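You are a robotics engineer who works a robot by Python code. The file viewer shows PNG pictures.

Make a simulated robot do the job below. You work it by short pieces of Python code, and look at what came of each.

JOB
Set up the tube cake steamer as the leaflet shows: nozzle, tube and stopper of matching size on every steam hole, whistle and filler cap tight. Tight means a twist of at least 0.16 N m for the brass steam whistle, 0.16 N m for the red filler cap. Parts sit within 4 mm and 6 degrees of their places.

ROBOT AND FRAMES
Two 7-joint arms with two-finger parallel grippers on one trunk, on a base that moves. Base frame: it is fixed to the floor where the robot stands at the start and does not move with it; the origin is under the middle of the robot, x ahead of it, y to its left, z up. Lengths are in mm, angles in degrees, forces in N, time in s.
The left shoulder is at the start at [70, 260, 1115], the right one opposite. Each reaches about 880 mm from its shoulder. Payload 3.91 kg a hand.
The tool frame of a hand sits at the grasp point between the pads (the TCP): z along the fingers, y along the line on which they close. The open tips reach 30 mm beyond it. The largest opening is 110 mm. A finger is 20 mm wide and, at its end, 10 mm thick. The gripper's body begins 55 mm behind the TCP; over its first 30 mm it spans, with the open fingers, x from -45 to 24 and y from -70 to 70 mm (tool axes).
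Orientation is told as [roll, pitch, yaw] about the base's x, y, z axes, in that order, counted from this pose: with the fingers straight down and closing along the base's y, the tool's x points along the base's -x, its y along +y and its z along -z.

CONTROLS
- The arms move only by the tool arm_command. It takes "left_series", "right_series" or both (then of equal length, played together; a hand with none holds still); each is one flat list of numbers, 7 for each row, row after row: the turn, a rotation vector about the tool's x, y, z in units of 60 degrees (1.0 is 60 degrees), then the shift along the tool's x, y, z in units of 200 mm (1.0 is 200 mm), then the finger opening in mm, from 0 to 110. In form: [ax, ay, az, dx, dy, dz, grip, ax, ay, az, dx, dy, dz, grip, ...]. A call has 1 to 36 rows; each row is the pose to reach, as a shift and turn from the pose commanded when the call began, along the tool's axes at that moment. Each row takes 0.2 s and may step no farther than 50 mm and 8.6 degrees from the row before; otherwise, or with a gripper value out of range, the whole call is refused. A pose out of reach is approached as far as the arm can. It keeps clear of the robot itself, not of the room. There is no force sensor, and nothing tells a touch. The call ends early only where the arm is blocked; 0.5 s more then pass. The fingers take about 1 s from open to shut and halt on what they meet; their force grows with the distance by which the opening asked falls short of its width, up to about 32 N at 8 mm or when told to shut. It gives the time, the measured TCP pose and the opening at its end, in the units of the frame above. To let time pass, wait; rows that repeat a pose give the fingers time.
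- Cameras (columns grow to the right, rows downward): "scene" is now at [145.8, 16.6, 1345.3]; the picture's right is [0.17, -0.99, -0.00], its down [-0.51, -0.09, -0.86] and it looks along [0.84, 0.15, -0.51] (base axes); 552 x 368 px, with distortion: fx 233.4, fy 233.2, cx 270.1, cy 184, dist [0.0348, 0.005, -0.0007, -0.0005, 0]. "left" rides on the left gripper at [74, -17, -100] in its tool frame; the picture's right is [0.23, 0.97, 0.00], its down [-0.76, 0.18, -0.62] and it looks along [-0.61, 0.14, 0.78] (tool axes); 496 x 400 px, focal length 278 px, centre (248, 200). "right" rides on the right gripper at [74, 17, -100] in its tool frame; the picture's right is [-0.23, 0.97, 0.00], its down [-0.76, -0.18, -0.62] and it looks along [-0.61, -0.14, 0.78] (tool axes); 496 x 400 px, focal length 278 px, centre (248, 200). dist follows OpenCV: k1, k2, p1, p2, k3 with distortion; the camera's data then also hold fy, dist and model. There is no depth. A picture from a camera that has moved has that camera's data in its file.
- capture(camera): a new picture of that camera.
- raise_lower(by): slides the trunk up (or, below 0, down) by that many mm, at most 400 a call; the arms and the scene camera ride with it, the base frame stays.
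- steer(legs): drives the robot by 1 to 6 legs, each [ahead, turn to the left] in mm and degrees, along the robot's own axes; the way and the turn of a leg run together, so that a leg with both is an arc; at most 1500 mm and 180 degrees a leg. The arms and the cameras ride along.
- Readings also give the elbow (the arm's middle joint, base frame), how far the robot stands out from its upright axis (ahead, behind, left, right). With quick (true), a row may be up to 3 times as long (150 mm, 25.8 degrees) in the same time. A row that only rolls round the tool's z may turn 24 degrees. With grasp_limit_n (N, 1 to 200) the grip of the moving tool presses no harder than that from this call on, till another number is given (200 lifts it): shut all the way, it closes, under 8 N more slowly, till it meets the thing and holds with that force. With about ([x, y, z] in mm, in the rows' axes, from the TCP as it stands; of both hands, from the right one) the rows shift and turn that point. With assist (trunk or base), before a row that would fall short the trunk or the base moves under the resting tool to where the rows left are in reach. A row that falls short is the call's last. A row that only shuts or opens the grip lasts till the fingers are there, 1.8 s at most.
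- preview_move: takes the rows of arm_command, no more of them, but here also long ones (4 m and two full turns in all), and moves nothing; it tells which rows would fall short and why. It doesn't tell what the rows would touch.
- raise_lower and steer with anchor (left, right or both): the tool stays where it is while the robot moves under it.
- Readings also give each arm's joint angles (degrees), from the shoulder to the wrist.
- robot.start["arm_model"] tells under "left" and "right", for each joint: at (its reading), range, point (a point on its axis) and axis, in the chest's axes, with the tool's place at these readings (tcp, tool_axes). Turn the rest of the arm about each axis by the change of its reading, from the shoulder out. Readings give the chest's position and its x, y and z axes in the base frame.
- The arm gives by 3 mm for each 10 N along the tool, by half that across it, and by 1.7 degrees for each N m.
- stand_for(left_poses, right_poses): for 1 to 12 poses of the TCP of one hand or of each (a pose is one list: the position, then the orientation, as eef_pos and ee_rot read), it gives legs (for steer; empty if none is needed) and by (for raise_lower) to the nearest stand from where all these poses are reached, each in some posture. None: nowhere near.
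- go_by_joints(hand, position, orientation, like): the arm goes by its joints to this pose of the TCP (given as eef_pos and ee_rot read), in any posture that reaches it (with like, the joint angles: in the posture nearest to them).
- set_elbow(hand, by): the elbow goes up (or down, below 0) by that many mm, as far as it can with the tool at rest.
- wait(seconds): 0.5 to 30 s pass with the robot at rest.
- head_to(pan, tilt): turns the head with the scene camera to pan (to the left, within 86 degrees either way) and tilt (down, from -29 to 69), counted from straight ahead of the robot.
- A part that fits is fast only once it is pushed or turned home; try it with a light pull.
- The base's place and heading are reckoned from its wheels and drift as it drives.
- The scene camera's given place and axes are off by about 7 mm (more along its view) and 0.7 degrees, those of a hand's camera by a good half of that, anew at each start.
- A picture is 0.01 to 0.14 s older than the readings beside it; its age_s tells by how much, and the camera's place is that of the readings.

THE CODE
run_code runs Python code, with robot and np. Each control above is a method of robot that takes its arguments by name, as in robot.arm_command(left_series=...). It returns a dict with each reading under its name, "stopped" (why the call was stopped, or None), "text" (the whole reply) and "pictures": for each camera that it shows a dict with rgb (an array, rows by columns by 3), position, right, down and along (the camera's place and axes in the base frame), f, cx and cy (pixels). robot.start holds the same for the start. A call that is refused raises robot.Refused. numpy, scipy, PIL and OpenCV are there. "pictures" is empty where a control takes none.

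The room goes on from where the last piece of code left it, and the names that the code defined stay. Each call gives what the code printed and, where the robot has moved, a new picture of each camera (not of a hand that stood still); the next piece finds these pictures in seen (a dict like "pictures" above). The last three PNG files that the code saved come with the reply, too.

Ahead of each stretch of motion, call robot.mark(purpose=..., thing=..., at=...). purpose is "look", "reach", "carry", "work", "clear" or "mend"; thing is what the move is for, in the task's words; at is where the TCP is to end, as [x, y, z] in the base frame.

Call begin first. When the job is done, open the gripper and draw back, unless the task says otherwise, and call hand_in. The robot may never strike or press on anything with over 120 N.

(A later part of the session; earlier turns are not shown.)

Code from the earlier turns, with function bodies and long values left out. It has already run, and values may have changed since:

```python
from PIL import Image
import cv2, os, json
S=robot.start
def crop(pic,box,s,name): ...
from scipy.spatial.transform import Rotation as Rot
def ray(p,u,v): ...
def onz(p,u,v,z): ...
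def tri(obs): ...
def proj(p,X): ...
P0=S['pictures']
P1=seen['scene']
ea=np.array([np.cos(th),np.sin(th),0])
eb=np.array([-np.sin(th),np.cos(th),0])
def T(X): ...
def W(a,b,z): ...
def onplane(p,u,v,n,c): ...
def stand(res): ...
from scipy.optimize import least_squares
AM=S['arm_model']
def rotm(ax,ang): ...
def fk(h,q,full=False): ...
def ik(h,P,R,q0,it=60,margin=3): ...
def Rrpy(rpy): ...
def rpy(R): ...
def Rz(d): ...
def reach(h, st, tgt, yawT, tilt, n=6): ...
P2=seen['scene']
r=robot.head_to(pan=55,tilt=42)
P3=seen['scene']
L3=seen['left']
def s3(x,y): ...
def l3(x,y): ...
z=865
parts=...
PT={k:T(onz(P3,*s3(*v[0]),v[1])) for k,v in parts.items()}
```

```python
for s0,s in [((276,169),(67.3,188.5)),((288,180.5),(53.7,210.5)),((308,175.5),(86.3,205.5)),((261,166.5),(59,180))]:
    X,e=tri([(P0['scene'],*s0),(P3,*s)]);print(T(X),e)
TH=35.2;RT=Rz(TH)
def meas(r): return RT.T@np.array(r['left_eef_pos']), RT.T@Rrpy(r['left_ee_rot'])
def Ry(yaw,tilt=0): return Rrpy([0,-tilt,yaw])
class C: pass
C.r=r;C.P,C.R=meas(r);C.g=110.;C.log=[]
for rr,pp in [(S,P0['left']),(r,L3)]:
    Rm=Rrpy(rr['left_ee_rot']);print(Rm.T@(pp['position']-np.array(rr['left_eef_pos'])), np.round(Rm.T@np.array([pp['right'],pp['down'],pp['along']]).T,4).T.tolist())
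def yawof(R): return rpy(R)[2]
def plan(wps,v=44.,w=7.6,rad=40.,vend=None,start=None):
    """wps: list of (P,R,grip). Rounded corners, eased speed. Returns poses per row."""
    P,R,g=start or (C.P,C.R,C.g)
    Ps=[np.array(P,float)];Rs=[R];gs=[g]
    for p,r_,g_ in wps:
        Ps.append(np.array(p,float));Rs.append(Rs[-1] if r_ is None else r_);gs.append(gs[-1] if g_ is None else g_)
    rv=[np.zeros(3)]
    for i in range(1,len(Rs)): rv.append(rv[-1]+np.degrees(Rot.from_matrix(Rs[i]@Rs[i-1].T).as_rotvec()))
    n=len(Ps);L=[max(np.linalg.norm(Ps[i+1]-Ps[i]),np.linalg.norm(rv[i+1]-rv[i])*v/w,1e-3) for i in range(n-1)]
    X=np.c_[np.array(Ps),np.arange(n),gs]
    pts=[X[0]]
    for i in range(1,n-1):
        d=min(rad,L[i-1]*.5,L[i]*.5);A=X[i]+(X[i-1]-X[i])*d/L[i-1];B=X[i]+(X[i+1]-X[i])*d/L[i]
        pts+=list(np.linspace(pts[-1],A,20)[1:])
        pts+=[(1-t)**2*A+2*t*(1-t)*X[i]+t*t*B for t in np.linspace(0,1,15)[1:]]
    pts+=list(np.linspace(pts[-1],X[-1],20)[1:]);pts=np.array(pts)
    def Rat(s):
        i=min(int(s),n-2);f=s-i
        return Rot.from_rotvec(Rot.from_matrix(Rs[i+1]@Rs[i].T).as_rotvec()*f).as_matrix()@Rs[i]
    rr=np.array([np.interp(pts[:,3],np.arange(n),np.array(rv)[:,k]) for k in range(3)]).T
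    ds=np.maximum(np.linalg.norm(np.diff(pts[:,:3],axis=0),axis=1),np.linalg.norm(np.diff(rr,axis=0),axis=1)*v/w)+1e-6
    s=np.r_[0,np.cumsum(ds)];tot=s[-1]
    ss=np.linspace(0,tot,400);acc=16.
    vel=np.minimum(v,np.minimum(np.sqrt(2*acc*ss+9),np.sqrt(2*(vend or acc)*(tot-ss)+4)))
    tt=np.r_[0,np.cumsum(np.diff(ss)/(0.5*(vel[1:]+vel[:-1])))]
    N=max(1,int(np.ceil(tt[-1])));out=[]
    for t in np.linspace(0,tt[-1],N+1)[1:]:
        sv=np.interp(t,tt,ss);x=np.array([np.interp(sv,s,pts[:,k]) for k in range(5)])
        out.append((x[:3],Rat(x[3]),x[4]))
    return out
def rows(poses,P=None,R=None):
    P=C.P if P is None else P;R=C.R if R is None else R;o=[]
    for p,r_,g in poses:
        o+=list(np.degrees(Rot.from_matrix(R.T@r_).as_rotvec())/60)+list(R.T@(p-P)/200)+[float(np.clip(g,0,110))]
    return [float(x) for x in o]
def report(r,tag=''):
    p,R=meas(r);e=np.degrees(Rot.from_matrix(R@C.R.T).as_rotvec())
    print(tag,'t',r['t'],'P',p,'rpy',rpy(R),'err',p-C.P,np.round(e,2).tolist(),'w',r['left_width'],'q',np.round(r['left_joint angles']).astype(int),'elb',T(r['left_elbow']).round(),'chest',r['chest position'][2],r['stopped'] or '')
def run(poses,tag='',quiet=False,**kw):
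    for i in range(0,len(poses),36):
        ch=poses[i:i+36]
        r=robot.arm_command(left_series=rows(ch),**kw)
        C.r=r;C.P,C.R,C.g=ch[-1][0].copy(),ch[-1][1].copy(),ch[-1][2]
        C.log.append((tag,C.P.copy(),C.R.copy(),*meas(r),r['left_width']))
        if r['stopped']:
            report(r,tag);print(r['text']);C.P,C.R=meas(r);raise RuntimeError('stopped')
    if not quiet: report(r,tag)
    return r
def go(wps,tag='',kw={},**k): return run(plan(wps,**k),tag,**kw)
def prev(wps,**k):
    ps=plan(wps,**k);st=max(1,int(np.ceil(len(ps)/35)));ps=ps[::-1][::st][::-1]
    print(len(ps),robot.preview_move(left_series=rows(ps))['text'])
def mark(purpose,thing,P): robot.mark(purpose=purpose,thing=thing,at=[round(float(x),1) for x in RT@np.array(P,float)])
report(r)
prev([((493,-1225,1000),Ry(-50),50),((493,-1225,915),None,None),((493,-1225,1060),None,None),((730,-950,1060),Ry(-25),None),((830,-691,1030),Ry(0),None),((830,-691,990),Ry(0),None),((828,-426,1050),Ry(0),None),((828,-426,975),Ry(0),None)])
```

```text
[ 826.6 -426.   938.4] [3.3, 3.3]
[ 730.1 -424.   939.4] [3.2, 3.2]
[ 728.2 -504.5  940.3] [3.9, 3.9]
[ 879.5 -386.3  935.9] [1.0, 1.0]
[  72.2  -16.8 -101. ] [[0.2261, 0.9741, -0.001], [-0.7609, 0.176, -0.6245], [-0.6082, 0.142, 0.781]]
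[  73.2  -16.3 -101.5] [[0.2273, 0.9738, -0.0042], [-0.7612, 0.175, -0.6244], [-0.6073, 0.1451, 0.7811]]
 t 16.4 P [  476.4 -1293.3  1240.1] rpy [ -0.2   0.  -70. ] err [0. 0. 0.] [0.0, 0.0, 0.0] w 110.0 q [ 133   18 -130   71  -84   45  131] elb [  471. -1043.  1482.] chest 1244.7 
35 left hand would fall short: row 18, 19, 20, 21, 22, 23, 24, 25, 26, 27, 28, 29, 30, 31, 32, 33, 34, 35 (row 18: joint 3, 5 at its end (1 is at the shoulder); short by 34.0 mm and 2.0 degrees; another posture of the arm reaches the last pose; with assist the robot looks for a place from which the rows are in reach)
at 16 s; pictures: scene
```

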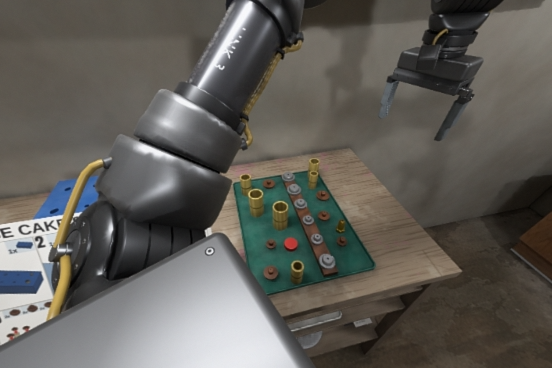

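```python
def chest(r):
    return RT.T@np.array(r['chest position']), RT.T@np.array(r['chest axes']).T
cP,cR=chest(r);print(cP,cR)
print(cP+cR@fk('left',r['left_joint angles'])[0], meas(r)[0])
RG=np.array(AM['left']['range'])
def best_margin(P,R,q0,cP,cR,idx=(0,1,2,3,4,5)):
    Pl=cR.T@(np.array(P,float)-cP);Rl=cR.T@R
    q,e=ik('left',Pl,Rl,q0,margin=-40)
    if e>1: return -99,q
    def mg(q): return min(min(q[i]-RG[i,0],RG[i,1]-q[i]) for i in idx)
    best=(mg(q),q)
    for sgn in (1,-1):
        qq=q.copy();pv=None
        for k in range(40):
            p,r_,pts,axs=fk('left',qq,True);J=np.r_[np.cross(axs,p-pts).T,300*axs.T]
            nv=np.linalg.svd(J)[2][-1]
            if pv is None: nv=nv*sgn*np.sign(nv[2])
            elif nv@pv<0: nv=-nv
            pv=nv
            qq,e=ik('left',Pl,Rl,qq+5*nv,margin=-40,it=8)
            if e>1 or mg(qq)<best[0]-12:break
            if mg(qq)>best[0]:best=(mg(qq),qq.copy())
    return best
tg=[((493,-1225,915),-55),((410,-983,905),-55),((382,-1043,945),-60),((382,-1043,1040),-60),((490,-1050,1030),-50),((752,-1243,955),-40),((752,-1243,1040),-40),((556,-1052,1050),-40),((680,-920,1060),-20),((740,-850,1060),-20),((733,-690,990),0),((733,-590,1080),0),((828,-690,990),0),((828,-426,980),0),((828,-426,1060),0)]
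for dz in (0,50,90,130):
    print('chest',cP[2]+dz)
    for P,yw in tg:
        m,q=best_margin(P,Ry(yw),[100,70,-130,70,-60,10,130],cP+[0,0,dz],cR)
        print('  ',P,round(m),q.round().astype(int),(cP+[0,0,dz]+cR@fk('left',q,True)[2][3]).round())
```

```text
[  14.6 -834.7 1244.7] [[ 0.3  0.9 -0. ]
 [-0.9  0.3 -0. ]
 [-0.   0.   1. ]]
[  475.8 -1292.8  1240.7] [  476.4 -1293.3  1240.1]
chest 1244.7
   (493, -1225, 915) 21 [ 100   37 -123   98  -63    5  164] [  587. -1035.  1285.]
   (410, -983, 905) -5 [ 109   40 -152  149  -47  -30  193] [  601. -1007.  1315.]
   (382, -1043, 945) -2 [ 117   29 -147  146  -44  -17  197] [  550. -1047.  1377.]
   (382, -1043, 1040) -6 [ 140   27 -152  150  -37    0  198] [ 513. -984. 1492.]
   (490, -1050, 1030) 6 [ 133   56 -139  138  -66    8  183] [ 628. -881. 1386.]
   (752, -1243, 955) 4 [  92   28 -143   21  -67   48  123] [  550. -1081.  1232.]
   (752, -1243, 1040) -5 [ 103   27 -152   27  -71   54  123] [  551. -1075.  1295.]
   (556, -1052, 1050) 8 [ 136   64 -136  127  -76   13  177] [ 643. -836. 1363.]
   (680, -920, 1060) 25 [  3 120 -24 116 -59  19 164] [ 602. -715. 1427.]
   (740, -850, 1060) 26 [ 13 121 -40 105 -58  23 147] [ 592. -682. 1423.]
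   (733, -690, 990) 24 [ 48 123 -82 102 -57  15 145] [ 554. -575. 1367.]
   (733, -590, 1080) 13 [ 49 134 -79  92 -68  26 126] [ 500. -544. 1405.]
   (828, -690, 990) 34 [ 25 113 -72  77 -50  30 139] [ 606. -647. 1360.]
   (828, -426, 980) 7 [  59  108 -140   34  -23   63  126] [ 595. -597. 1273.]
   (828, -426, 1060) 24 [  42  111 -123   33  -33   70  117] [ 594. -605. 1315.]
chest 1294.7
   (493, -1225, 915) 23 [  93   37 -121   93  -61    1  161] [  585. -1041.  1295.]
   (410, -983, 905) 2 [  95   45 -142  142  -52  -34  189] [ 618. -990. 1294.]
   (382, -1043, 945) 3 [ 105   33 -141  141  -50  -23  194] [  570. -1052.  1355.]
   (382, -1043, 1040) -5 [ 128   28 -150  149  -41  -10  198] [  533. -1025.  1485.]
   (490, -1050, 1030) 8 [ 124   56 -139  136  -63   -1  182] [ 636. -900. 1403.]
   (752, -1243, 955) 3 [  87   28 -144   22  -59   49  130] [  550. -1078.  1253.]
   (752, -1243, 1040) 2 [  97   28 -145   25  -70   49  123] [  554. -1077.  1311.]
   (556, -1052, 1050) 12 [ 126   65 -135  126  -72    5  176] [ 650. -847. 1385.]
   (680, -920, 1060) 28 [ -2 116 -25 116 -55  13 164] [ 619. -724. 1448.]
   (740, -850, 1060) 30 [  9 117 -43 105 -52  18 149] [ 608. -691. 1451.]
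   (733, -690, 990) 29 [ 55 118 -91 100 -55  10 145] [ 567. -575. 1382.]
   (733, -590, 1080) 18 [  -5  129 -103   97   18   32  161] [ 583. -716. 1508.]
   (828, -690, 990) 38 [ 27 109 -77  75 -45  27 141] [ 617. -652. 1381.]
   (828, -426, 980) -16 [  79  105 -163   30  -14   62  133] [ 595. -595. 1284.]
   (828, -426, 1060) 15 [  52  109 -132   34  -28   65  122] [ 595. -599. 1341.]
chest 1334.7
   (493, -1225, 915) 25 [  88   35 -122   89  -57   -1  159] [  579. -1048.  1310.]
   (410, -983, 905) 8 [  85   47 -137  136  -52  -37  183] [ 622. -976. 1290.]
   (382, -1043, 945) 8 [  95   35 -137  136  -53  -27  191] [  580. -1048.  1343.]
   (382, -1043, 1040) -2 [ 118   29 -147  146  -45  -16  197] [  550. -1044.  1471.]
   (490, -1050, 1030) 11 [ 113   57 -134  133  -64   -7  180] [ 643. -909. 1403.]
   (752, -1243, 955) -1 [  81   26 -148   17  -50   53  136] [  541. -1079.  1257.]
   (752, -1243, 1040) 4 [  92   28 -143   21  -67   48  123] [  550. -1081.  1319.]
   (556, -1052, 1050) 14 [ 118   65 -133  124  -69    0  175] [ 654. -857. 1401.]
   (680, -920, 1060) 29 [ -7 112 -24 115 -52   8 164] [ 632. -732. 1463.]
   (740, -850, 1060) 33 [  6 114 -45 104 -48  14 149] [ 620. -698. 1468.]
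   (733, -690, 990) 33 [ 31 114 -91  99 -31  13 152] [ 597. -626. 1443.]
   (733, -590, 1080) 24 [ -12  123 -102   96   26   27  165] [ 608. -727. 1513.]
   (828, -690, 990) 42 [ 27 105 -82  73 -40  26 142] [ 626. -659. 1395.]
   (828, -426, 980) -99 [ 102  105 -187   24   -9   63  136] [ 593. -597. 1284.]
   (828, -426, 1060) 3 [  62  107 -144   34  -21   63  127] [ 595. -596. 1356.]
chest 1374.7
   (493, -1225, 915) 27 [  82   34 -120   84  -55   -3  156] [  572. -1050.  1316.]
   (410, -983, 905) 14 [  59   54 -105  130  -68  -39  175] [ 626. -906. 1243.]
   (382, -1043, 945) 13 [  76   42 -115  131  -69  -30  185] [  601. -1000.  1290.]
   (382, -1043, 1040) 1 [ 109   31 -144  143  -48  -21  195] [  564. -1053.  1457.]
   (490, -1050, 1030) 14 [  98   59 -122  130  -68  -13  177] [ 650. -907. 1388.]
   (752, -1243, 955) -8 [  76   25 -155   14  -36   58  149] [  534. -1072.  1261.]
   (752, -1243, 1040) 3 [  88   28 -144   22  -59   48  129] [  551. -1078.  1337.]
   (556, -1052, 1050) 17 [ 107   66 -128  121  -67   -5  172] [ 658. -863. 1409.]
   (680, -920, 1060) 31 [-15 109 -21 113 -50   4 163] [ 643. -740. 1474.]
   (740, -850, 1060) 38 [  2 109 -45 102 -46  11 148] [ 632. -703. 1480.]
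   (733, -690, 990) 38 [ 23 109 -92  96 -22  12 155] [ 616. -651. 1461.]
   (733, -590, 1080) 30 [-20 117 -99  94  31  22 168] [ 628. -734. 1515.]
   (828, -690, 990) 47 [ 29 100 -87  70 -36  26 143] [ 633. -667. 1407.]
   (828, -426, 980) -99 [ 112  107 -187   24  -25   58  122] [ 591. -601. 1304.]
   (828, -426, 1060) -16 [  79  105 -163   30  -14   62  133] [ 595. -595. 1364.]
at 16 s; pictures: none, as the robot has not moved
```

```python
import time
tg=[((410,-983,905),-70,0),((410,-983,1000),-70,0),((382,-1043,945),-70,0),((382,-1043,1030),-70,0),((638,-1233,905),-50,0),((755,-1143,920),-40,0),((755,-1143,1030),-40,0),((752,-1243,950),-48,20),((752,-1243,1040),-48,20),((556,-1052,1060),-40,0),((700,-850,1070),-20,0),((733,-590,1090),0,0),((828,-426,980),0,0),((828,-426,1080),0,0)]
t0=time.time()
for hd in (-85,-70,-55):
  for sb in (-750,-715):
    for cz in (1260,1310):
        Rc=Rz(hd);off=Rc@np.array([70,260,0]);c=np.array([15,sb-off[1],cz])
        ms=[round(best_margin(P,Ry(yw,tl),[90,70,-120,70,-60,10,130],c,Rc)[0]) for P,yw,tl in tg]
        print(hd,sb,cz,round(c[1]),ms)
print(time.time()-t0)
```

```text
-85 -750 1260 -703 [6, -2, 10, 6, 20, 18, 8, 28, 21, 3, 24, 14, 17, 23]
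-85 -750 1310 -703 [12, 1, 15, 8, 24, 22, 12, 33, 25, 7, 28, 23, 5, 24]
-85 -715 1260 -668 [12, 4, 17, 13, 10, 2, -6, 24, 21, 6, 25, 12, 24, 20]
-85 -715 1310 -668 [18, 7, 21, 15, 2, -1, 0, 18, 25, 10, 30, 20, 20, 22]
-70 -750 1260 -773 [6, -2, 10, 6, 20, 18, 11, 29, 23, 12, 26, 16, 32, 31]
-70 -750 1310 -773 [12, 1, 15, 8, 22, 21, 15, 32, 27, 15, 30, 20, 15, 34]
-70 -715 1260 -738 [11, 4, 17, 13, 11, 3, 0, 25, 22, 14, -14, 18, 36, 30]
-70 -715 1310 -738 [18, 7, 22, 15, 1, -2, 4, 18, 26, 16, -8, 21, 27, 33]
-55 -750 1260 -842 [7, 0, 11, 7, 19, 16, 11, 29, 24, 17, 0, 24, 4, 5]
-55 -750 1310 -842 [13, 3, 16, 9, 20, 7, 14, 31, 27, 18, 5, 28, 16, -7]
-55 -715 1260 -807 [13, 6, 18, 14, 0, -8, -8, 15, 19, 18, 4, 24, 7, 1]
-55 -715 1310 -807 [19, 9, 23, 16, -10, -15, -6, 3, 19, 19, 9, 29, 19, -10]
9.40304446220398
at 16 s; pictures: none, as the robot has not moved
```

```python
mark('reach','brass steam whistle',(476,-1213,1300))
r=robot.steer(legs=[[0,-19],[-80,0],[0,18]]);print(r['stopped'])
r=robot.raise_lower(by=60)
C.r=r;C.P,C.R=meas(r);report(r);cP,cR=chest(r);print(cP,r['robot x, y, heading'],cP+cR@[70,260,0])
prev([((493,-1225,1000),Ry(-50),50),((493,-1225,915),None,None),((493,-1225,1060),None,None),((730,-950,1060),Ry(-25),None),((830,-691,1030),Ry(0),None),((830,-691,990),Ry(0),None),((828,-426,1050),Ry(0),None),((828,-426,975),Ry(0),None)])
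```

```text
None
 t 21.6 P [  465.5 -1225.7  1300.4] rpy [  0.1  -0.  -71.3] err [0. 0. 0.] [0.0, 0.0, 0.0] w 110.0 q [ 133   18 -130   71  -84   45  131] elb [ 465. -977. 1540.] chest 1304.0 
[  13.4 -756.7 1304. ] [444.6, -610.5, -36.3] [ 282.1 -739.4 1304. ]
18 left hand would fall short: row 11, 12, 13, 14, 15, 16, 17, 18 (row 11: joint 3, 5 at its end (1 is at the shoulder); short by 15.0 mm and 1.0 degrees; another posture of the arm reaches the last pose; with assist the robot looks for a place from which the rows are in reach)
at 22 s; pictures: scene, right, left
```

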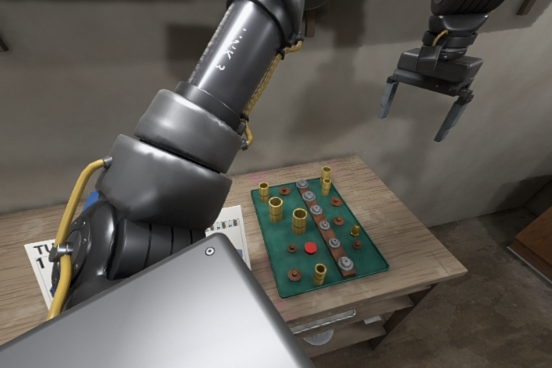

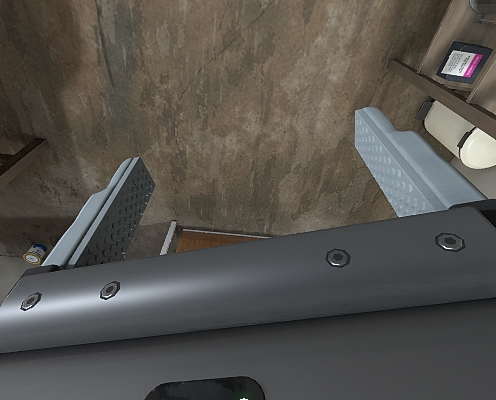

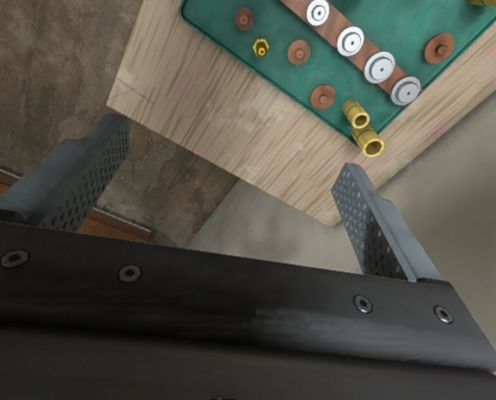

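```python
HD=r['robot x, y, heading'][2]-TH
def test(seq,hd=None,cz=None,cb=None,verbose=False):
    hd=HD if hd is None else hd
    c2=np.array([cP[0],cP[1] if cb is None else cb,cP[2] if cz is None else cz])
    Rm=Rz(HD-hd);ps=[(cP+Rm@(np.array(p,float)-c2),Rm@(R if np.ndim(R) else Ry(R)),60) for p,R in seq]
    t=robot.preview_move(left_series=rows(ps))['text']
    return t
seqA=[((493,-1225,1000),-55),((493,-1225,915),-55),((493,-1225,1020),-55),((740,-980,1030),-25),((790,-850,1030),-10),((830,-691,1030),0),((830,-691,985),0),((828,-426,1030),0),((828,-426,975),0),((828,-426,1120),0),((750,-600,1120),0),((720,-850,1070),-20),((560,-1020,1030),-55),((410,-983,1010),-75),((410,-983,905),-75)]
for hd in (HD,-55,-40):
    off=Rz(hd)@[70,260,0]
    for cz in (1304,1360,1420):
        print(hd,cz,test(seqA,hd,cz,-739-off[1]))
```

```text
-71.5 1304 left hand would fall short: row 6, 7, 8, 9, 10, 11, 12, 13, 14 (row 6: joint 3, 5 at its end (1 is at the shoulder); short by 167.0 mm and 11.0 degrees; another posture of the arm reaches the last pose; with assist the robot looks for a place from which the rows are in reach)
-71.5 1360 left hand would fall short: row 9 (row 9: joint 3 at its end (1 is at the shoulder); short by 12.0 mm and 0.0 degrees; another posture of the arm reaches the last pose; with assist the robot looks for a place from which the rows are in reach)
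-71.5 1420 left hand would fall short: row 8, 9, 10 (row 8: joint 3 at its end (1 is at the shoulder); short by 29.0 mm and 0.0 degrees; another posture of the arm reaches the last pose; with assist the robot looks for a place from which the rows are in reach)
-55 1304 left hand would fall short: row 8, 14, 15 (row 8: joint 5 at its end (1 is at the shoulder); short by 84.0 mm and 0.0 degrees; another posture of the arm reaches the last pose; with assist the robot looks for a place from which the rows are in reach)
-55 1360 left hand would fall short: row 10, 11, 12, 13, 14, 15 (row 10: joint 3, 4 at its end (1 is at the shoulder); short by 24.0 mm and 0.0 degrees; another posture of the arm reaches the last pose; with assist the robot looks for a place from which the rows are in reach)
-55 1420 every row is in reach
-40 1304 left hand would fall short: row 8, 9, 10, 11, 12 (row 8: joint 3 at its end (1 is at the shoulder); short by 73.0 mm and 0.0 degrees; another posture of the arm reaches the last pose; with assist the robot looks for a place from which the rows are in reach)
-40 1360 left hand would fall short: row 8, 9, 10 (row 8: joint 3 at its end (1 is at the shoulder); short by 48.0 mm and 0.0 degrees; another posture of the arm reaches the last pose; with assist the robot looks for a place from which the rows are in reach)
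-40 1420 left hand would fall short: row 8, 9, 10, 11, 12, 13, 14, 15 (row 8: joint 3, 4 at its end (1 is at the shoulder); short by 23.0 mm and 0.0 degrees; another posture of the arm reaches the last pose; with assist the robot looks for a place from which the rows are in reach)
at 22 s; pictures: scene
```

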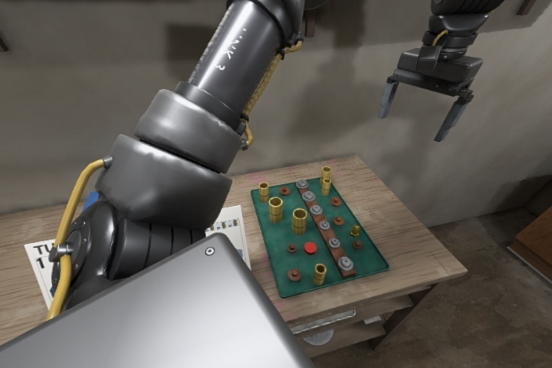

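```python
def dense(seq,step=110):
    out=[];pp,pr=C.P,C.R
    for p,R in seq:
        p=np.array(p,float);R=R if np.ndim(R) else Ry(R);n=1 if not out else max(1,int(round(np.linalg.norm(p-pp)/step)))
        for i in range(1,n+1):
            out.append((pp+(p-pp)*i/n,Rot.from_rotvec(Rot.from_matrix(R@pr.T).as_rotvec()*i/n).as_matrix()@pr))
        pp,pr=p,R
    return out
SQ=dict(
wh=[((493,-1225,1000),-55),((493,-1225,915),-55),((493,-1225,1020),-55),((740,-980,1030),-25),((830,-691,1030),0),((830,-691,985),45),((830,-691,985),-60),((830,-691,1040),-30),((700,-900,1030),-30),((475,-1060,1010),-70),((475,-1060,900),-70),((475,-1060,1010),-70),((700,-900,1030),-30),((733,-690,985),30),((733,-690,985),-100)],
tM=[((752,-1243,1040),Ry(-48,20)),((752,-1243,950),Ry(-48,20)),((752,-1243,1060),Ry(-48,20)),((780,-850,1100),Ry(-15,20)),((828,-426,1130),Ry(10,20)),((828,-426,1030),Ry(10,20)),((828,-426,1130),Ry(10,20)),((720,-850,1100),-20),((560,-1020,1050),-55),((382,-1043,1030),-80),((382,-1043,945),-80),((382,-1043,1040),-80),((560,-1020,1050),-55),((720,-850,1100),-20),((733,-506,1130),0),((733,-506,1010),0)],
st=[((638,-1233,1000),-55),((638,-1233,905),-55),((638,-1233,1020),-55),((760,-880,1090),-15),((828,-508,1120),0),((828,-508,1065),0),((828,-508,1120),0),((720,-850,1090),-20),((560,-1020,1020),-55),((410,-983,1000),-80),((410,-983,905),-80),((410,-983,1000),-80),((560,-1020,1020),-55),((720,-850,1090),-20),((733,-425,1120),0),((733,-425,1065),0)],
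nz=[((755,-1143,1000),Ry(-40,12)),((755,-1143,920),Ry(-40,12)),((755,-1143,1020),Ry(-40,12)),((780,-850,1050),Ry(-15,12)),((828,-426,1030),Ry(10,12)),((828,-426,975),Ry(10,12)),((828,-426,1030),Ry(10,12)),((720,-850,1040),-20),((683,-1142,1010),-45),((683,-1142,920),-45),((683,-1142,1010),-45),((760,-850,1040),-15),((828,-508,1030),0),((828,-508,975),0)])
for cz in (1350,1385,1420):
    for k,s in SQ.items():
        d=dense(s,130)
        try: t=test(d,cz=cz)
        except Exception as e: t=str(e)
        import re
        m=re.search(r'\(row (\d+)',t)
        print(cz,k,len(d),t[:170], d[int(m.group(1))-1][0] if m else '')
```

```text
1350 wh 22 every row is in reach 
1350 tM 26 left hand would fall short: row 17, 18, 19 (row 17: joint 1, 2 at its end (1 is at the shoulder); short by 24.0 mm and 3.0 degrees; another posture of the arm reaches the [  382. -1043.  1030.]
1350 st 26 left hand would fall short: row 6, 7, 8, 9, 10, 11, 12, 13, 14, 15, 22, 23, 24, 25, 26 (row 6: joint 3, 5 at its end (1 is at the shoulder); short by 4.0 mm and 0.0 degre [ 760. -880. 1090.]
1350 nz 23 every row is in reach 
1385 wh 22 every row is in reach 
1385 tM 26 left hand would fall short: row 15, 17, 18, 19, 20 (row 15: joint 5 at its end (1 is at the shoulder); short by 86.0 mm and 13.0 degrees; another posture of the arm reach [ 640. -935. 1075.]
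1385 st 26 left hand would fall short: row 7, 8, 9, 10, 11, 12, 13, 14 (row 7: joint 5 at its end (1 is at the shoulder); short by 102.0 mm and 4.0 degrees; another posture of the a [ 782.7 -756.  1100. ]
1385 nz 23 every row is in reach 
1420 wh 22 left hand would fall short: row 9, 10 (row 9: joint 3, 7 at its end (1 is at the shoulder); short by 11.0 mm and 11.0 degrees; another posture of the arm reaches the last [ 830. -691.  985.]
1420 tM 26 every row is in reach 
1420 st 26 left hand would fall short: row 2 (row 2: joint 3 at its end (1 is at the shoulder); short by 34.0 mm and 0.0 degrees; another posture of the arm reaches the last pose; w [  638. -1233.   905.]
1420 nz 23 left hand would fall short: row 23 (row 23: joint 3, 7 at its end (1 is at the shoulder); short by 5.0 mm and 0.0 degrees; another posture of the arm reaches the last pos [ 828. -508.  975.]
at 22 s; pictures: scene
```

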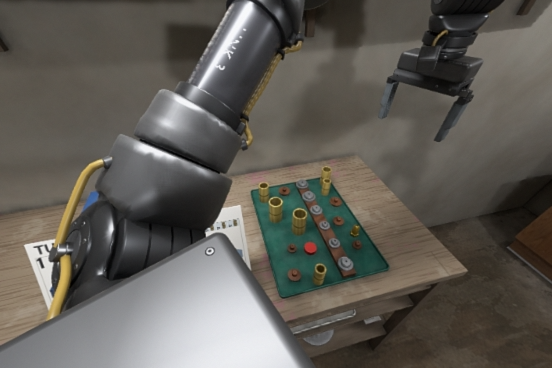

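```python
P4=seen['scene'];L4=robot.capture(camera='left')['pictures']['left'];r4=C.r
mark('reach','brass steam whistle',C.P+[0,0,48])
r=robot.raise_lower(by=48)
r=robot.head_to(pan=52,tilt=30)
C.r=r;C.P,C.R=meas(r);report(r);cP,cR=chest(r)
```

```text
t 24.0 P [  465.6 -1225.   1349.6] rpy [  0.1  -0.  -71.2] err [0. 0. 0.] [0.0, 0.0, 0.0] w 110.0 q [ 133   18 -129   71  -84   45  131] elb [ 466. -977. 1588.] chest 1352.5
at 24 s; pictures: scene, right, left
```

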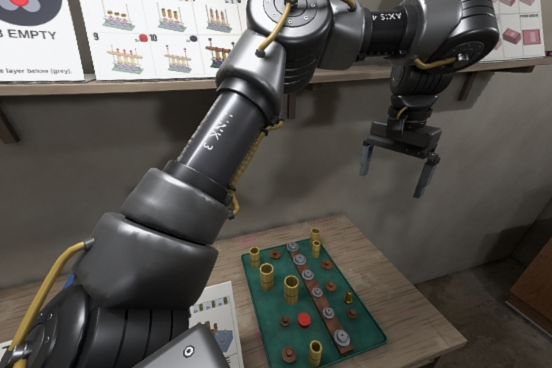

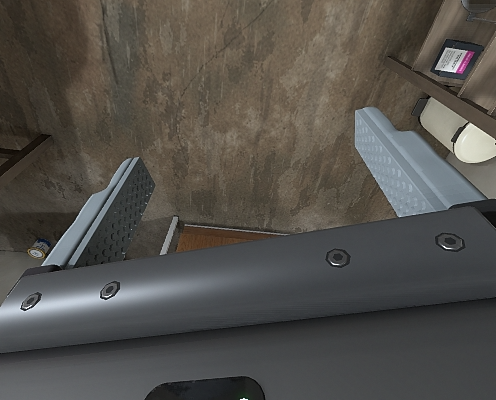

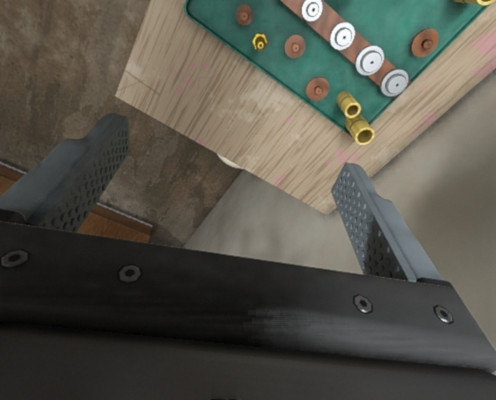

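```python
P5=seen['scene'];L5=seen['left'];r5=r
crop(P5,(0,0,276,150),4,'a.png');crop(P5,(276,0,552,150),4,'b.png')
print(T(P5['position']))
for uv in [(16,141),(292,119),(462,99),(3,100),(291,97),(468,75)]: print(uv,T(onplane(P5,*uv,ea,920)))
for A in (700,750,800):print(A,[T(onplane(P5,*uv,ea,A)) for uv in [(20,86),(200,82),(530,61)]])
print(T(onplane(P0['scene'],245,36,ea,920)),T(onplane(P0['scene'],427,32,ea,920)))
```

```text
[ 122.3 -835.8 1584.5]
(16, 141) [ 920.  -406.6 1360.4]
(292, 119) [  920.  -1199.8  1357.9]
(462, 99) [  920.  -2049.3  1368.7]
(3, 100) [ 920.  -427.7 1461.4]
(291, 97) [  920.  -1191.9  1435.3]
(468, 75) [  920.  -2024.4  1468.5]
700 [array([ 700. , -572.2, 1517.6]), array([ 700. , -874.8, 1519.1]), array([  700. , -1951.1,  1527.3])]
750 [array([ 750. , -549.4, 1511.8]), array([ 750. , -878.2, 1513.4]), array([  750. , -2047.6,  1522.3])]
800 [array([ 800. , -526.6, 1506. ]), array([ 800. , -881.6, 1507.8]), array([  800. , -2144.1,  1517.3])]
[ 920.  -361.1 1360.7] [  920.  -1165.8  1372.3]
at 24 s; pictures: a.png, b.png
```

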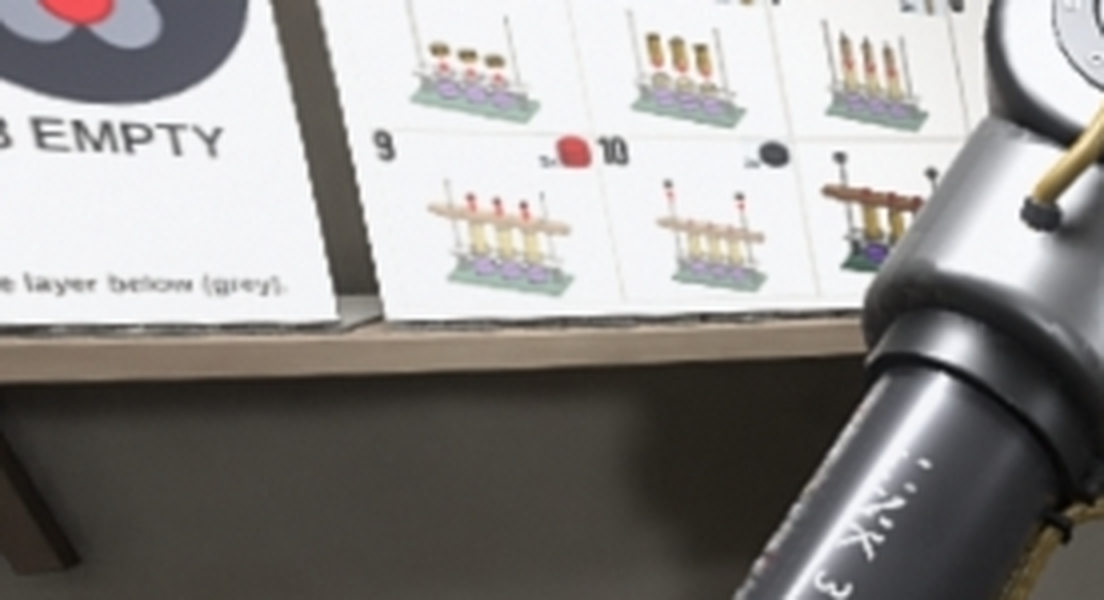

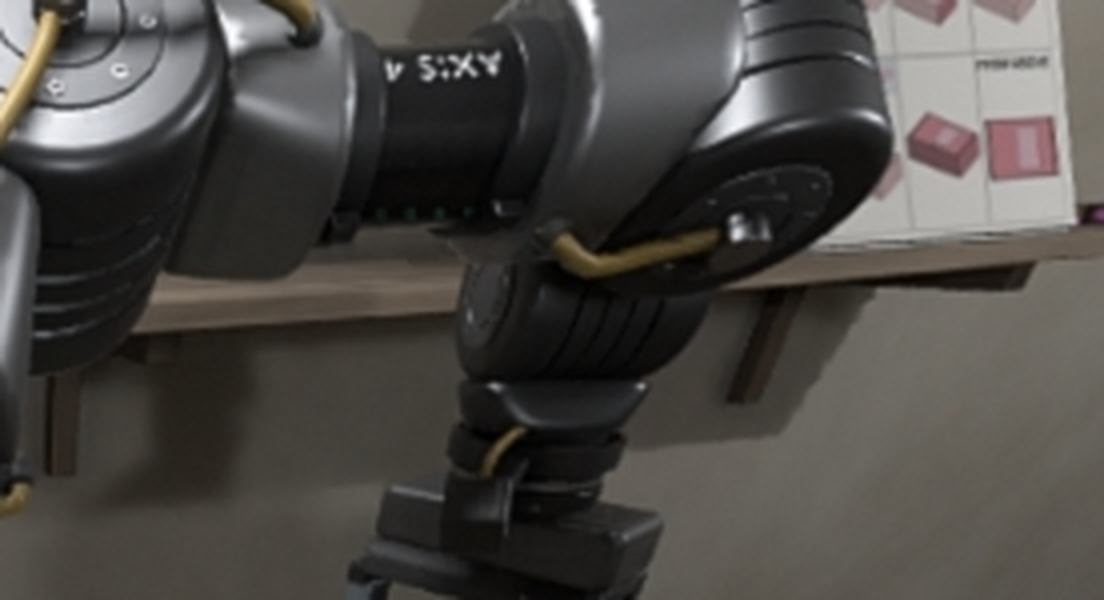

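```python
print(T(onplane(P5,533,69,eb,-2105)),T(onplane(P5,310,87.5,eb,-1215)))
def camT(pic,r):
    Rm=Rrpy(r['left_ee_rot']);return Rm.T@(pic['position']-np.array(r['left_eef_pos'])), Rm.T@np.array([pic['right'],pic['down'],pic['along']]).T
for pic,rr in [(L4,r4),(L5,r5)]:
    t,Rc=camT(pic,rr);print(t,np.round(Rc.T,4).tolist())
Rn=np.array([[0.2268,0.974,0],[-0.761,0.177,-0.624],[-0.608,0.1415,0.781]]).T
U,_,Vt=np.linalg.svd(Rn);Rn=U@Vt;tn=np.array([74,-17.2,-100.])
nom=dict(position=tn,right=Rn[:,0],down=Rn[:,1],along=Rn[:,2],f=278.5,cx=248,cy=200)
def view(pic,box,s,name,pts=None,grid=10,gam=1.0):
    rgb=pic['rgb'] if isinstance(pic,dict) else pic
    x0,y0,x1,y1=[int(v) for v in box];x0=max(x0,0);y0=max(y0,0);x1=min(x1,rgb.shape[1]);y1=min(y1,rgb.shape[0])
    im=cv2.resize(np.ascontiguousarray(rgb[y0:y1,x0:x1]),None,fx=s,fy=s,interpolation=cv2.INTER_CUBIC)
    if gam!=1: im=(255*(im/255.)**gam).astype(np.uint8)
    f=lambda u,v:(int(round(((u-x0+.5)*s-.5))),int(round(((v-y0+.5)*s-.5))))
    if grid:
        for u in range(-(-x0//grid)*grid,x1,grid):
            cv2.line(im,(f(u,0)[0],0),(f(u,0)[0],8),(255,255,0),1);cv2.putText(im,str(u),(f(u,0)[0]-12,20),0,0.4,(255,255,0),1)
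        for v in range(-(-y0//grid)*grid,y1,grid):
            cv2.line(im,(0,f(0,v)[1]),(8,f(0,v)[1]),(255,255,0),1);cv2.putText(im,str(v),(10,f(0,v)[1]+4),0,0.4,(255,255,0),1)
    if pts is not None:
        for u,v in np.atleast_2d(pts): cv2.circle(im,f(u,v),1,(255,0,255),-1)
    if name: Image.fromarray(im).save(name)
    return im
fp=np.array([[x,y,30] for y in (-65,-55,55,65) for x in (-10,10)]);print(proj(nom,fp))
a=view(L5,(70,100,150,200),7,None,proj(nom,fp),gam=.6);b=view(L5,(320,140,400,240),7,None,proj(nom,fp),gam=.6)
Image.fromarray(np.hstack([a,b])).save('a.png')
```

```text
[  758.7 -2105.   1493.7] [  829.  -1215.   1476.7]
[  74.2  -16.9 -100.6] [[0.2274, 0.9738, 0.0017], [-0.7612, 0.1788, -0.6234], [-0.6073, 0.1405, 0.7819]]
[ 73.5 -15.4 -99.3] [[0.2271, 0.9739, 0.0003], [-0.7624, 0.1782, -0.6222], [-0.606, 0.141, 0.7829]]
[[122.7 150.9]
 [120.8 114.8]
 [142.4 154.8]
 [142.2 119.3]
 [335.7 192.4]
 [351.1 163.7]
 [351.4 195.5]
 [368.  167.2]]
at 24 s; pictures: a.png
```

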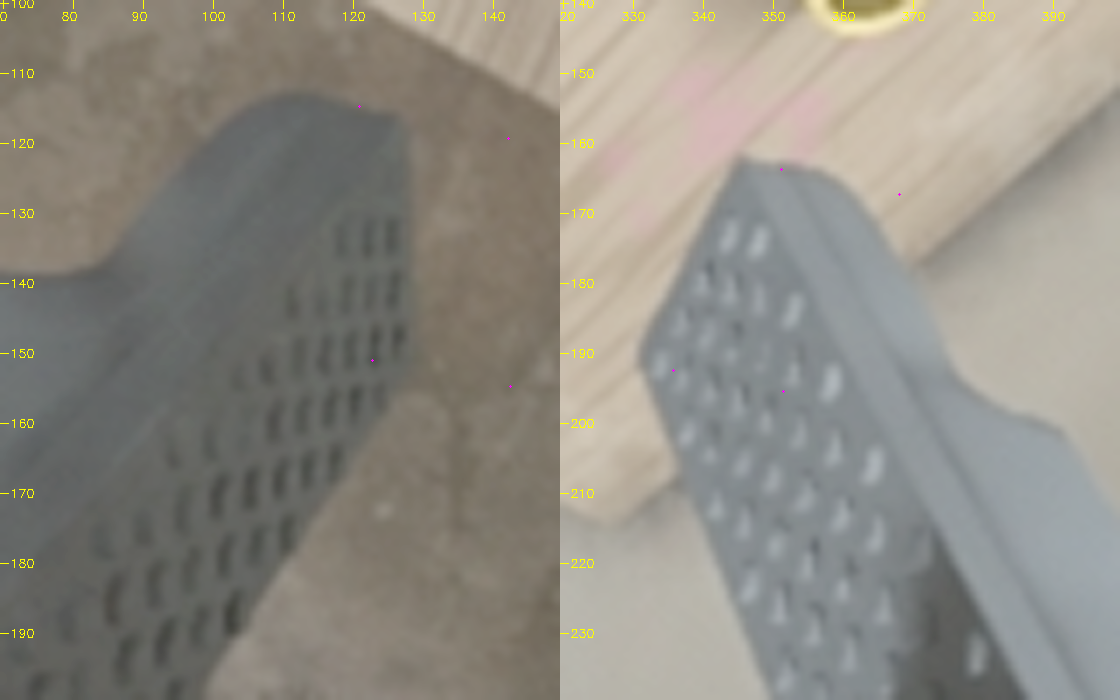

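```python
obsF=[((10,-55,30),(127.5,116.3)),((-10,-55,30),(128.6,153)),((10,55,30),(345.3,161.6)),((-10,55,30),(330.8,190.5))]
def mkcam(x,P=np.zeros(3),R=np.eye(3)):
    Rc=Rot.from_rotvec(np.radians(x[3:6])).as_matrix()@Rn;t=tn+x[:3];Rw=R@Rc
    return dict(position=P+R@t,right=Rw[:,0],down=Rw[:,1],along=Rw[:,2],f=278.5,cx=247.5,cy=199.5)
f=lambda x:np.concatenate([proj(mkcam(np.r_[x,0,0,0]),X)-uv for X,uv in obsF])
s=least_squares(f,np.zeros(3));print(s.x,s.fun);CAL=np.r_[s.x,0,0,0]
SH={}
def store(name,pic,r,Pc=None,Rc=None):
    p,R=meas(r);Rw=RT.T@np.array([pic['right'],pic['down'],pic['along']]).T
    U,_,Vt=np.linalg.svd(Rw@Rn.T);R2=U@Vt
    Rm=Rot.from_matrix([R,R2]).mean().as_matrix()
    p2=RT.T@pic['position']-Rm@tn
    SH[name]=dict(rgb=pic['rgb'],P=(p+p2)/2,R=Rm,p1=p,p2=p2,Pc=Pc,Rc=Rc,w=r['left_width'])
def shot(name):
    c=robot.capture(camera='left');store(name,c['pictures']['left'],c if 'left_eef_pos' in c else C.r,C.P.copy(),C.R.copy())
    s=SH[name];print(name,'pose-cmd',s['p1']-C.P,s['p2']-C.P,np.degrees(Rot.from_matrix(s['R']@C.R.T).as_rotvec()).round(2).tolist())
    return cam(name)
def cam(name,x=None):
    s=SH[name];c=mkcam(CAL if x is None else x,s['P'],s['R']);c['rgb']=s['rgb'];return c
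store('L4',L4,r4);store('L5',L5,r5)
for n,uv in [('L4',(262,46.5)),('L5',(260,41.5))]: print(onz(cam(n),*uv,914))
w1=[((488,-1222,1070),Ry(-80),80)]
prev(w1+[((493,-1225,965),Ry(-50),50)])
mark('reach','brass steam whistle',(493,-1225,915))
go(w1,'w1');shot('w1');
```

```text
[-2.2  5.2  4.1] [ 0.1 -0.8  0.3 -0.4  0.3  0.2 -0.8  1.1]
[  494.6 -1220.5   914. ]
[  494.9 -1220.8   914. ]
13 every row is in reach
w1 t 26.9 P [  486.9 -1221.2  1067.9] rpy [ -0.3   0.  -80.2] err [-1.1  0.8 -2.1] [-0.05, 0.3, -0.2] w 80.0 q [ 105   29 -125   84  -63   16  136] elb [  542. -1005.  1424.] chest 1352.5 
w1 pose-cmd [-1.1  0.8 -2.1] [-0.7  1.8 -0.7] [0.03, 0.23, -0.16]
at 27 s; pictures: scene, left
```

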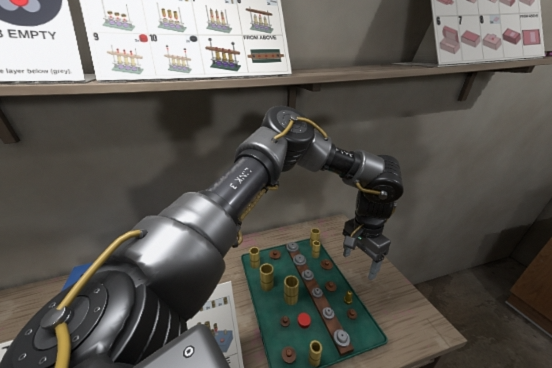

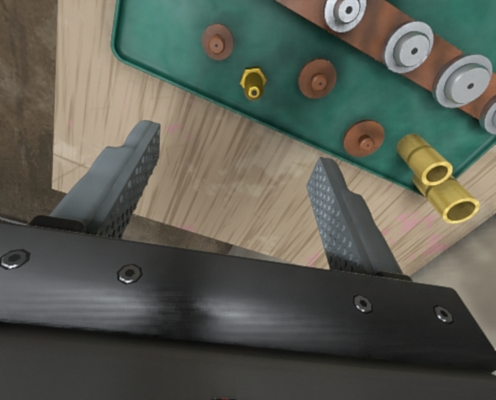

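```python
print(T(onplane(seen['scene'],331,87,eb,-1215)))
view(cam('w1'),(190,0,496,235),3.5,'a.png',grid=20)
X,e=tri([(cam('L4'),262,46.5),(cam('L5'),260,41.5),(cam('w1'),254.2,92)]);print(X,e)
go([((X[0],X[1],968),Ry(-48),50)],'w2');shot('w2');
view(cam('w2'),(140,20,496,280),3,'b.png',grid=20);
```

```text
[  711.4 -1215.   1492.8]
[  494.5 -1219.2   925.9] [1.5, 1.0, 2.4]
w2 t 29.1 P [  493.8 -1218.    966.5] rpy [ -0.3   0.  -47.9] err [-0.7  1.1 -1.5] [-0.2, 0.22, 0.1] w 49.7 q [  89   30 -117   75  -63    6  160] elb [  547. -1012.  1336.] chest 1354.8 
w2 pose-cmd [-0.7  1.1 -1.5] [-0.5  1.9 -0.5] [-0.22, 0.23, 0.06]
at 29 s; pictures: scene, left, a.png, b.png
```

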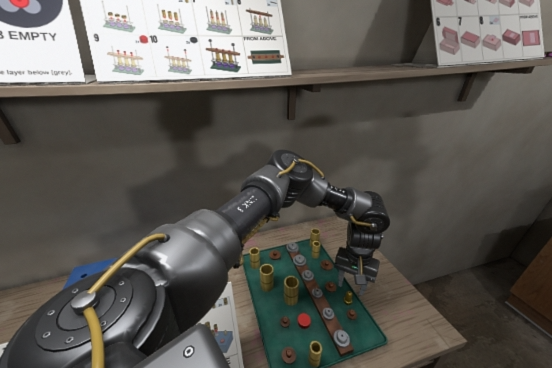

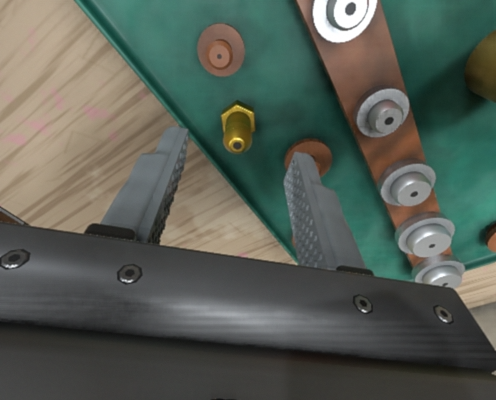

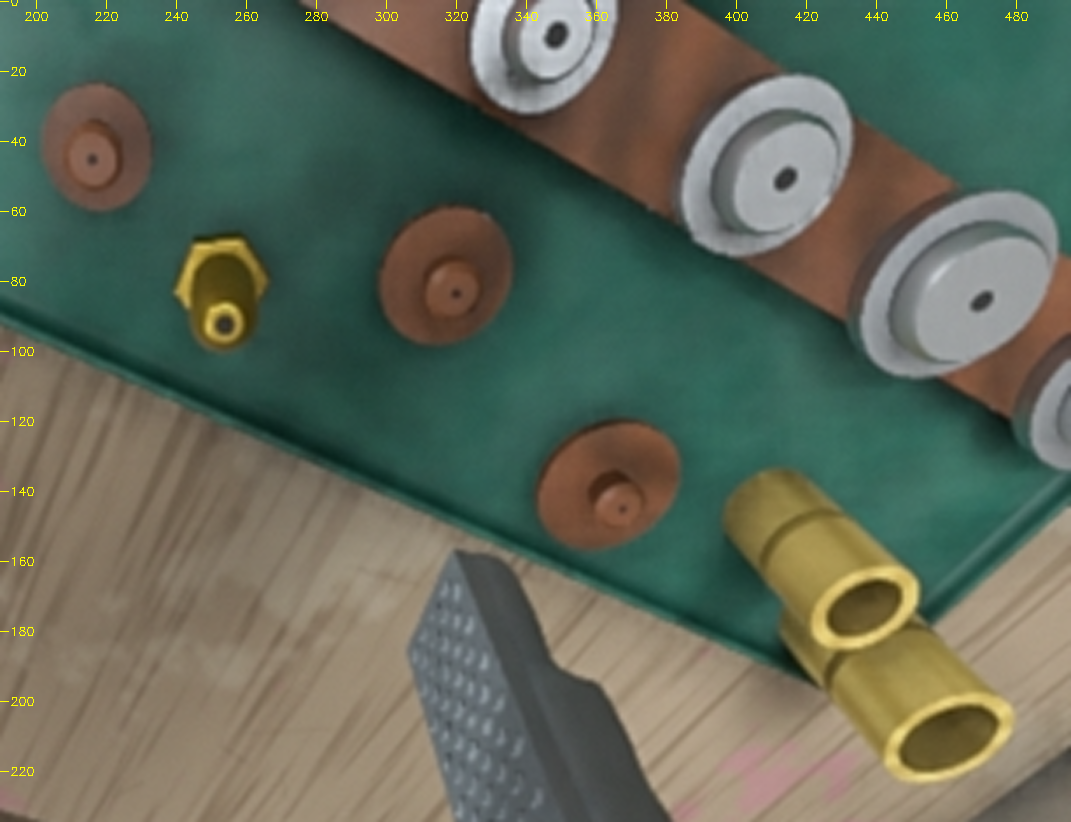

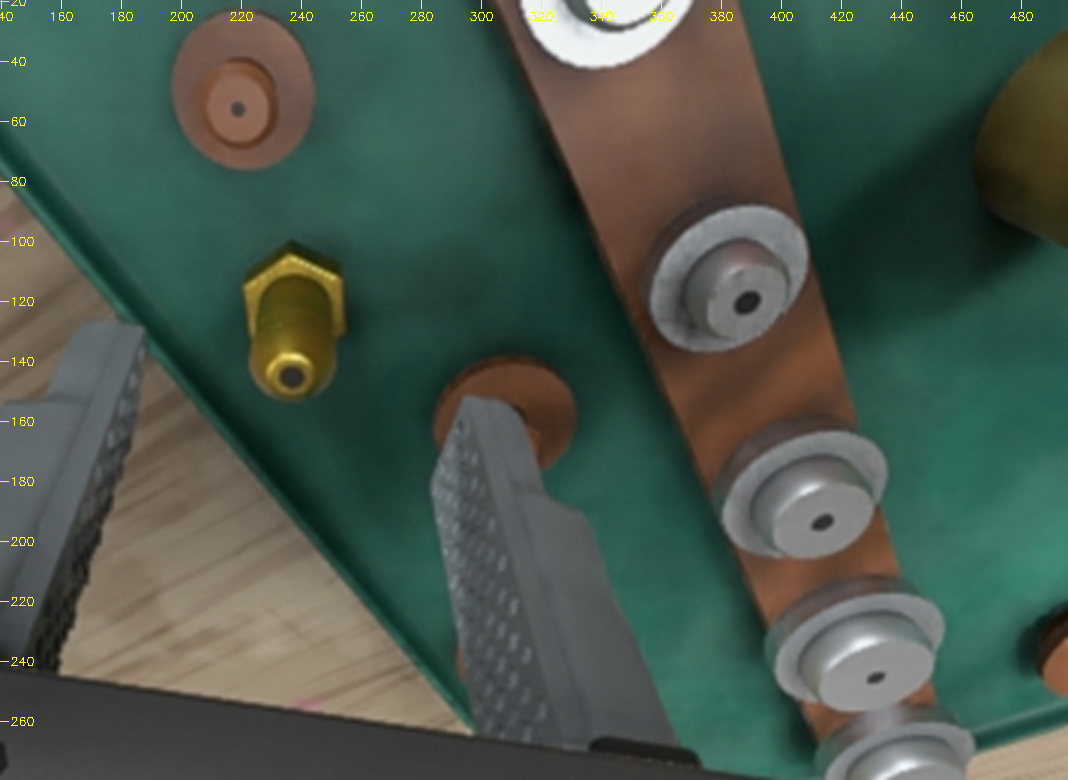

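```python
def dot(name,u,v,rad=4):
    g=SH[name]['rgb'].astype(float).mean(2)
    for it in range(3):
        x0=max(0,int(round(u))-rad-1);y0=max(0,int(round(v))-rad-1)
        w=g[y0:int(round(v))+rad+2,x0:int(round(u))+rad+2];yy,xx=np.mgrid[y0:y0+w.shape[0],x0:x0+w.shape[1]]
        d=np.hypot(xx-u,yy-v);m=d<=rad
        bg=np.median(w[(d>rad-1)&(d<=rad+.7)]);lo=w[m].min()
        k=np.clip(bg-0.25*(bg-lo)-w,0,None)*m
        if k.sum()==0:break
        u,v=(k*xx).sum()/k.sum(),(k*yy).sum()/k.sum()
    return np.array([u,v])
OB=[]
def add(name,pt,u,v,rad=0,sig=0.4):
    uv=dot(name,u,v,rad) if rad else np.array([u,v],float);OB.append((name,pt,uv,sig));return uv
for pt,u,v,rad in [('stS1',215.8,45.3,3),('whistle',254,92.3,4),('stM1',319.7,83.4,3),('stL1',367.4,145,2),('nS1',348.5,9.7,5),('nM2',414,50.5,5),('nL1',470,85.6,5)]: print(pt,add('w1',pt,u,v,rad))
for pt,u,v,rad in [('stS1',218.6,56,4),('whistle',236.8,145,5),('nS1',388.5,120.3,6),('nM2',413.6,193.4,5),('nL1',431.3,245.3,4),('nS2',351,9.5,6)]: print(pt,add('w2',pt,u,v,rad))
obsF+=[((10,40,30),(320.2,156.5)),((-10,40,30),(306,186.3)),((10,-24.9,30),(187.6,128.3)),((10,24.9,30),(293.6,151.4)),((-10,24.9,30),(283,182))]
a=view(cam('L4'),(225,0,465,165),4,None,grid=20);b=view(cam('L5'),(225,0,465,165),4,None,grid=20);Image.fromarray(np.vstack([a,b])).save('a.png')
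```

```text
stS1 [216.   45.1]
whistle [253.8  92.4]
stM1 [319.9  83.4]
stL1 [367.5 145. ]
nS1 [348.5   9.6]
nM2 [414.   50.7]
nL1 [470.1  85.6]
stS1 [218.8  56. ]
whistle [237.  145.3]
nS1 [388.6 120.5]
nM2 [413.8 193.8]
nL1 [431.5 245.5]
nS2 [350.1   8.4]
at 29 s; pictures: a.png
```

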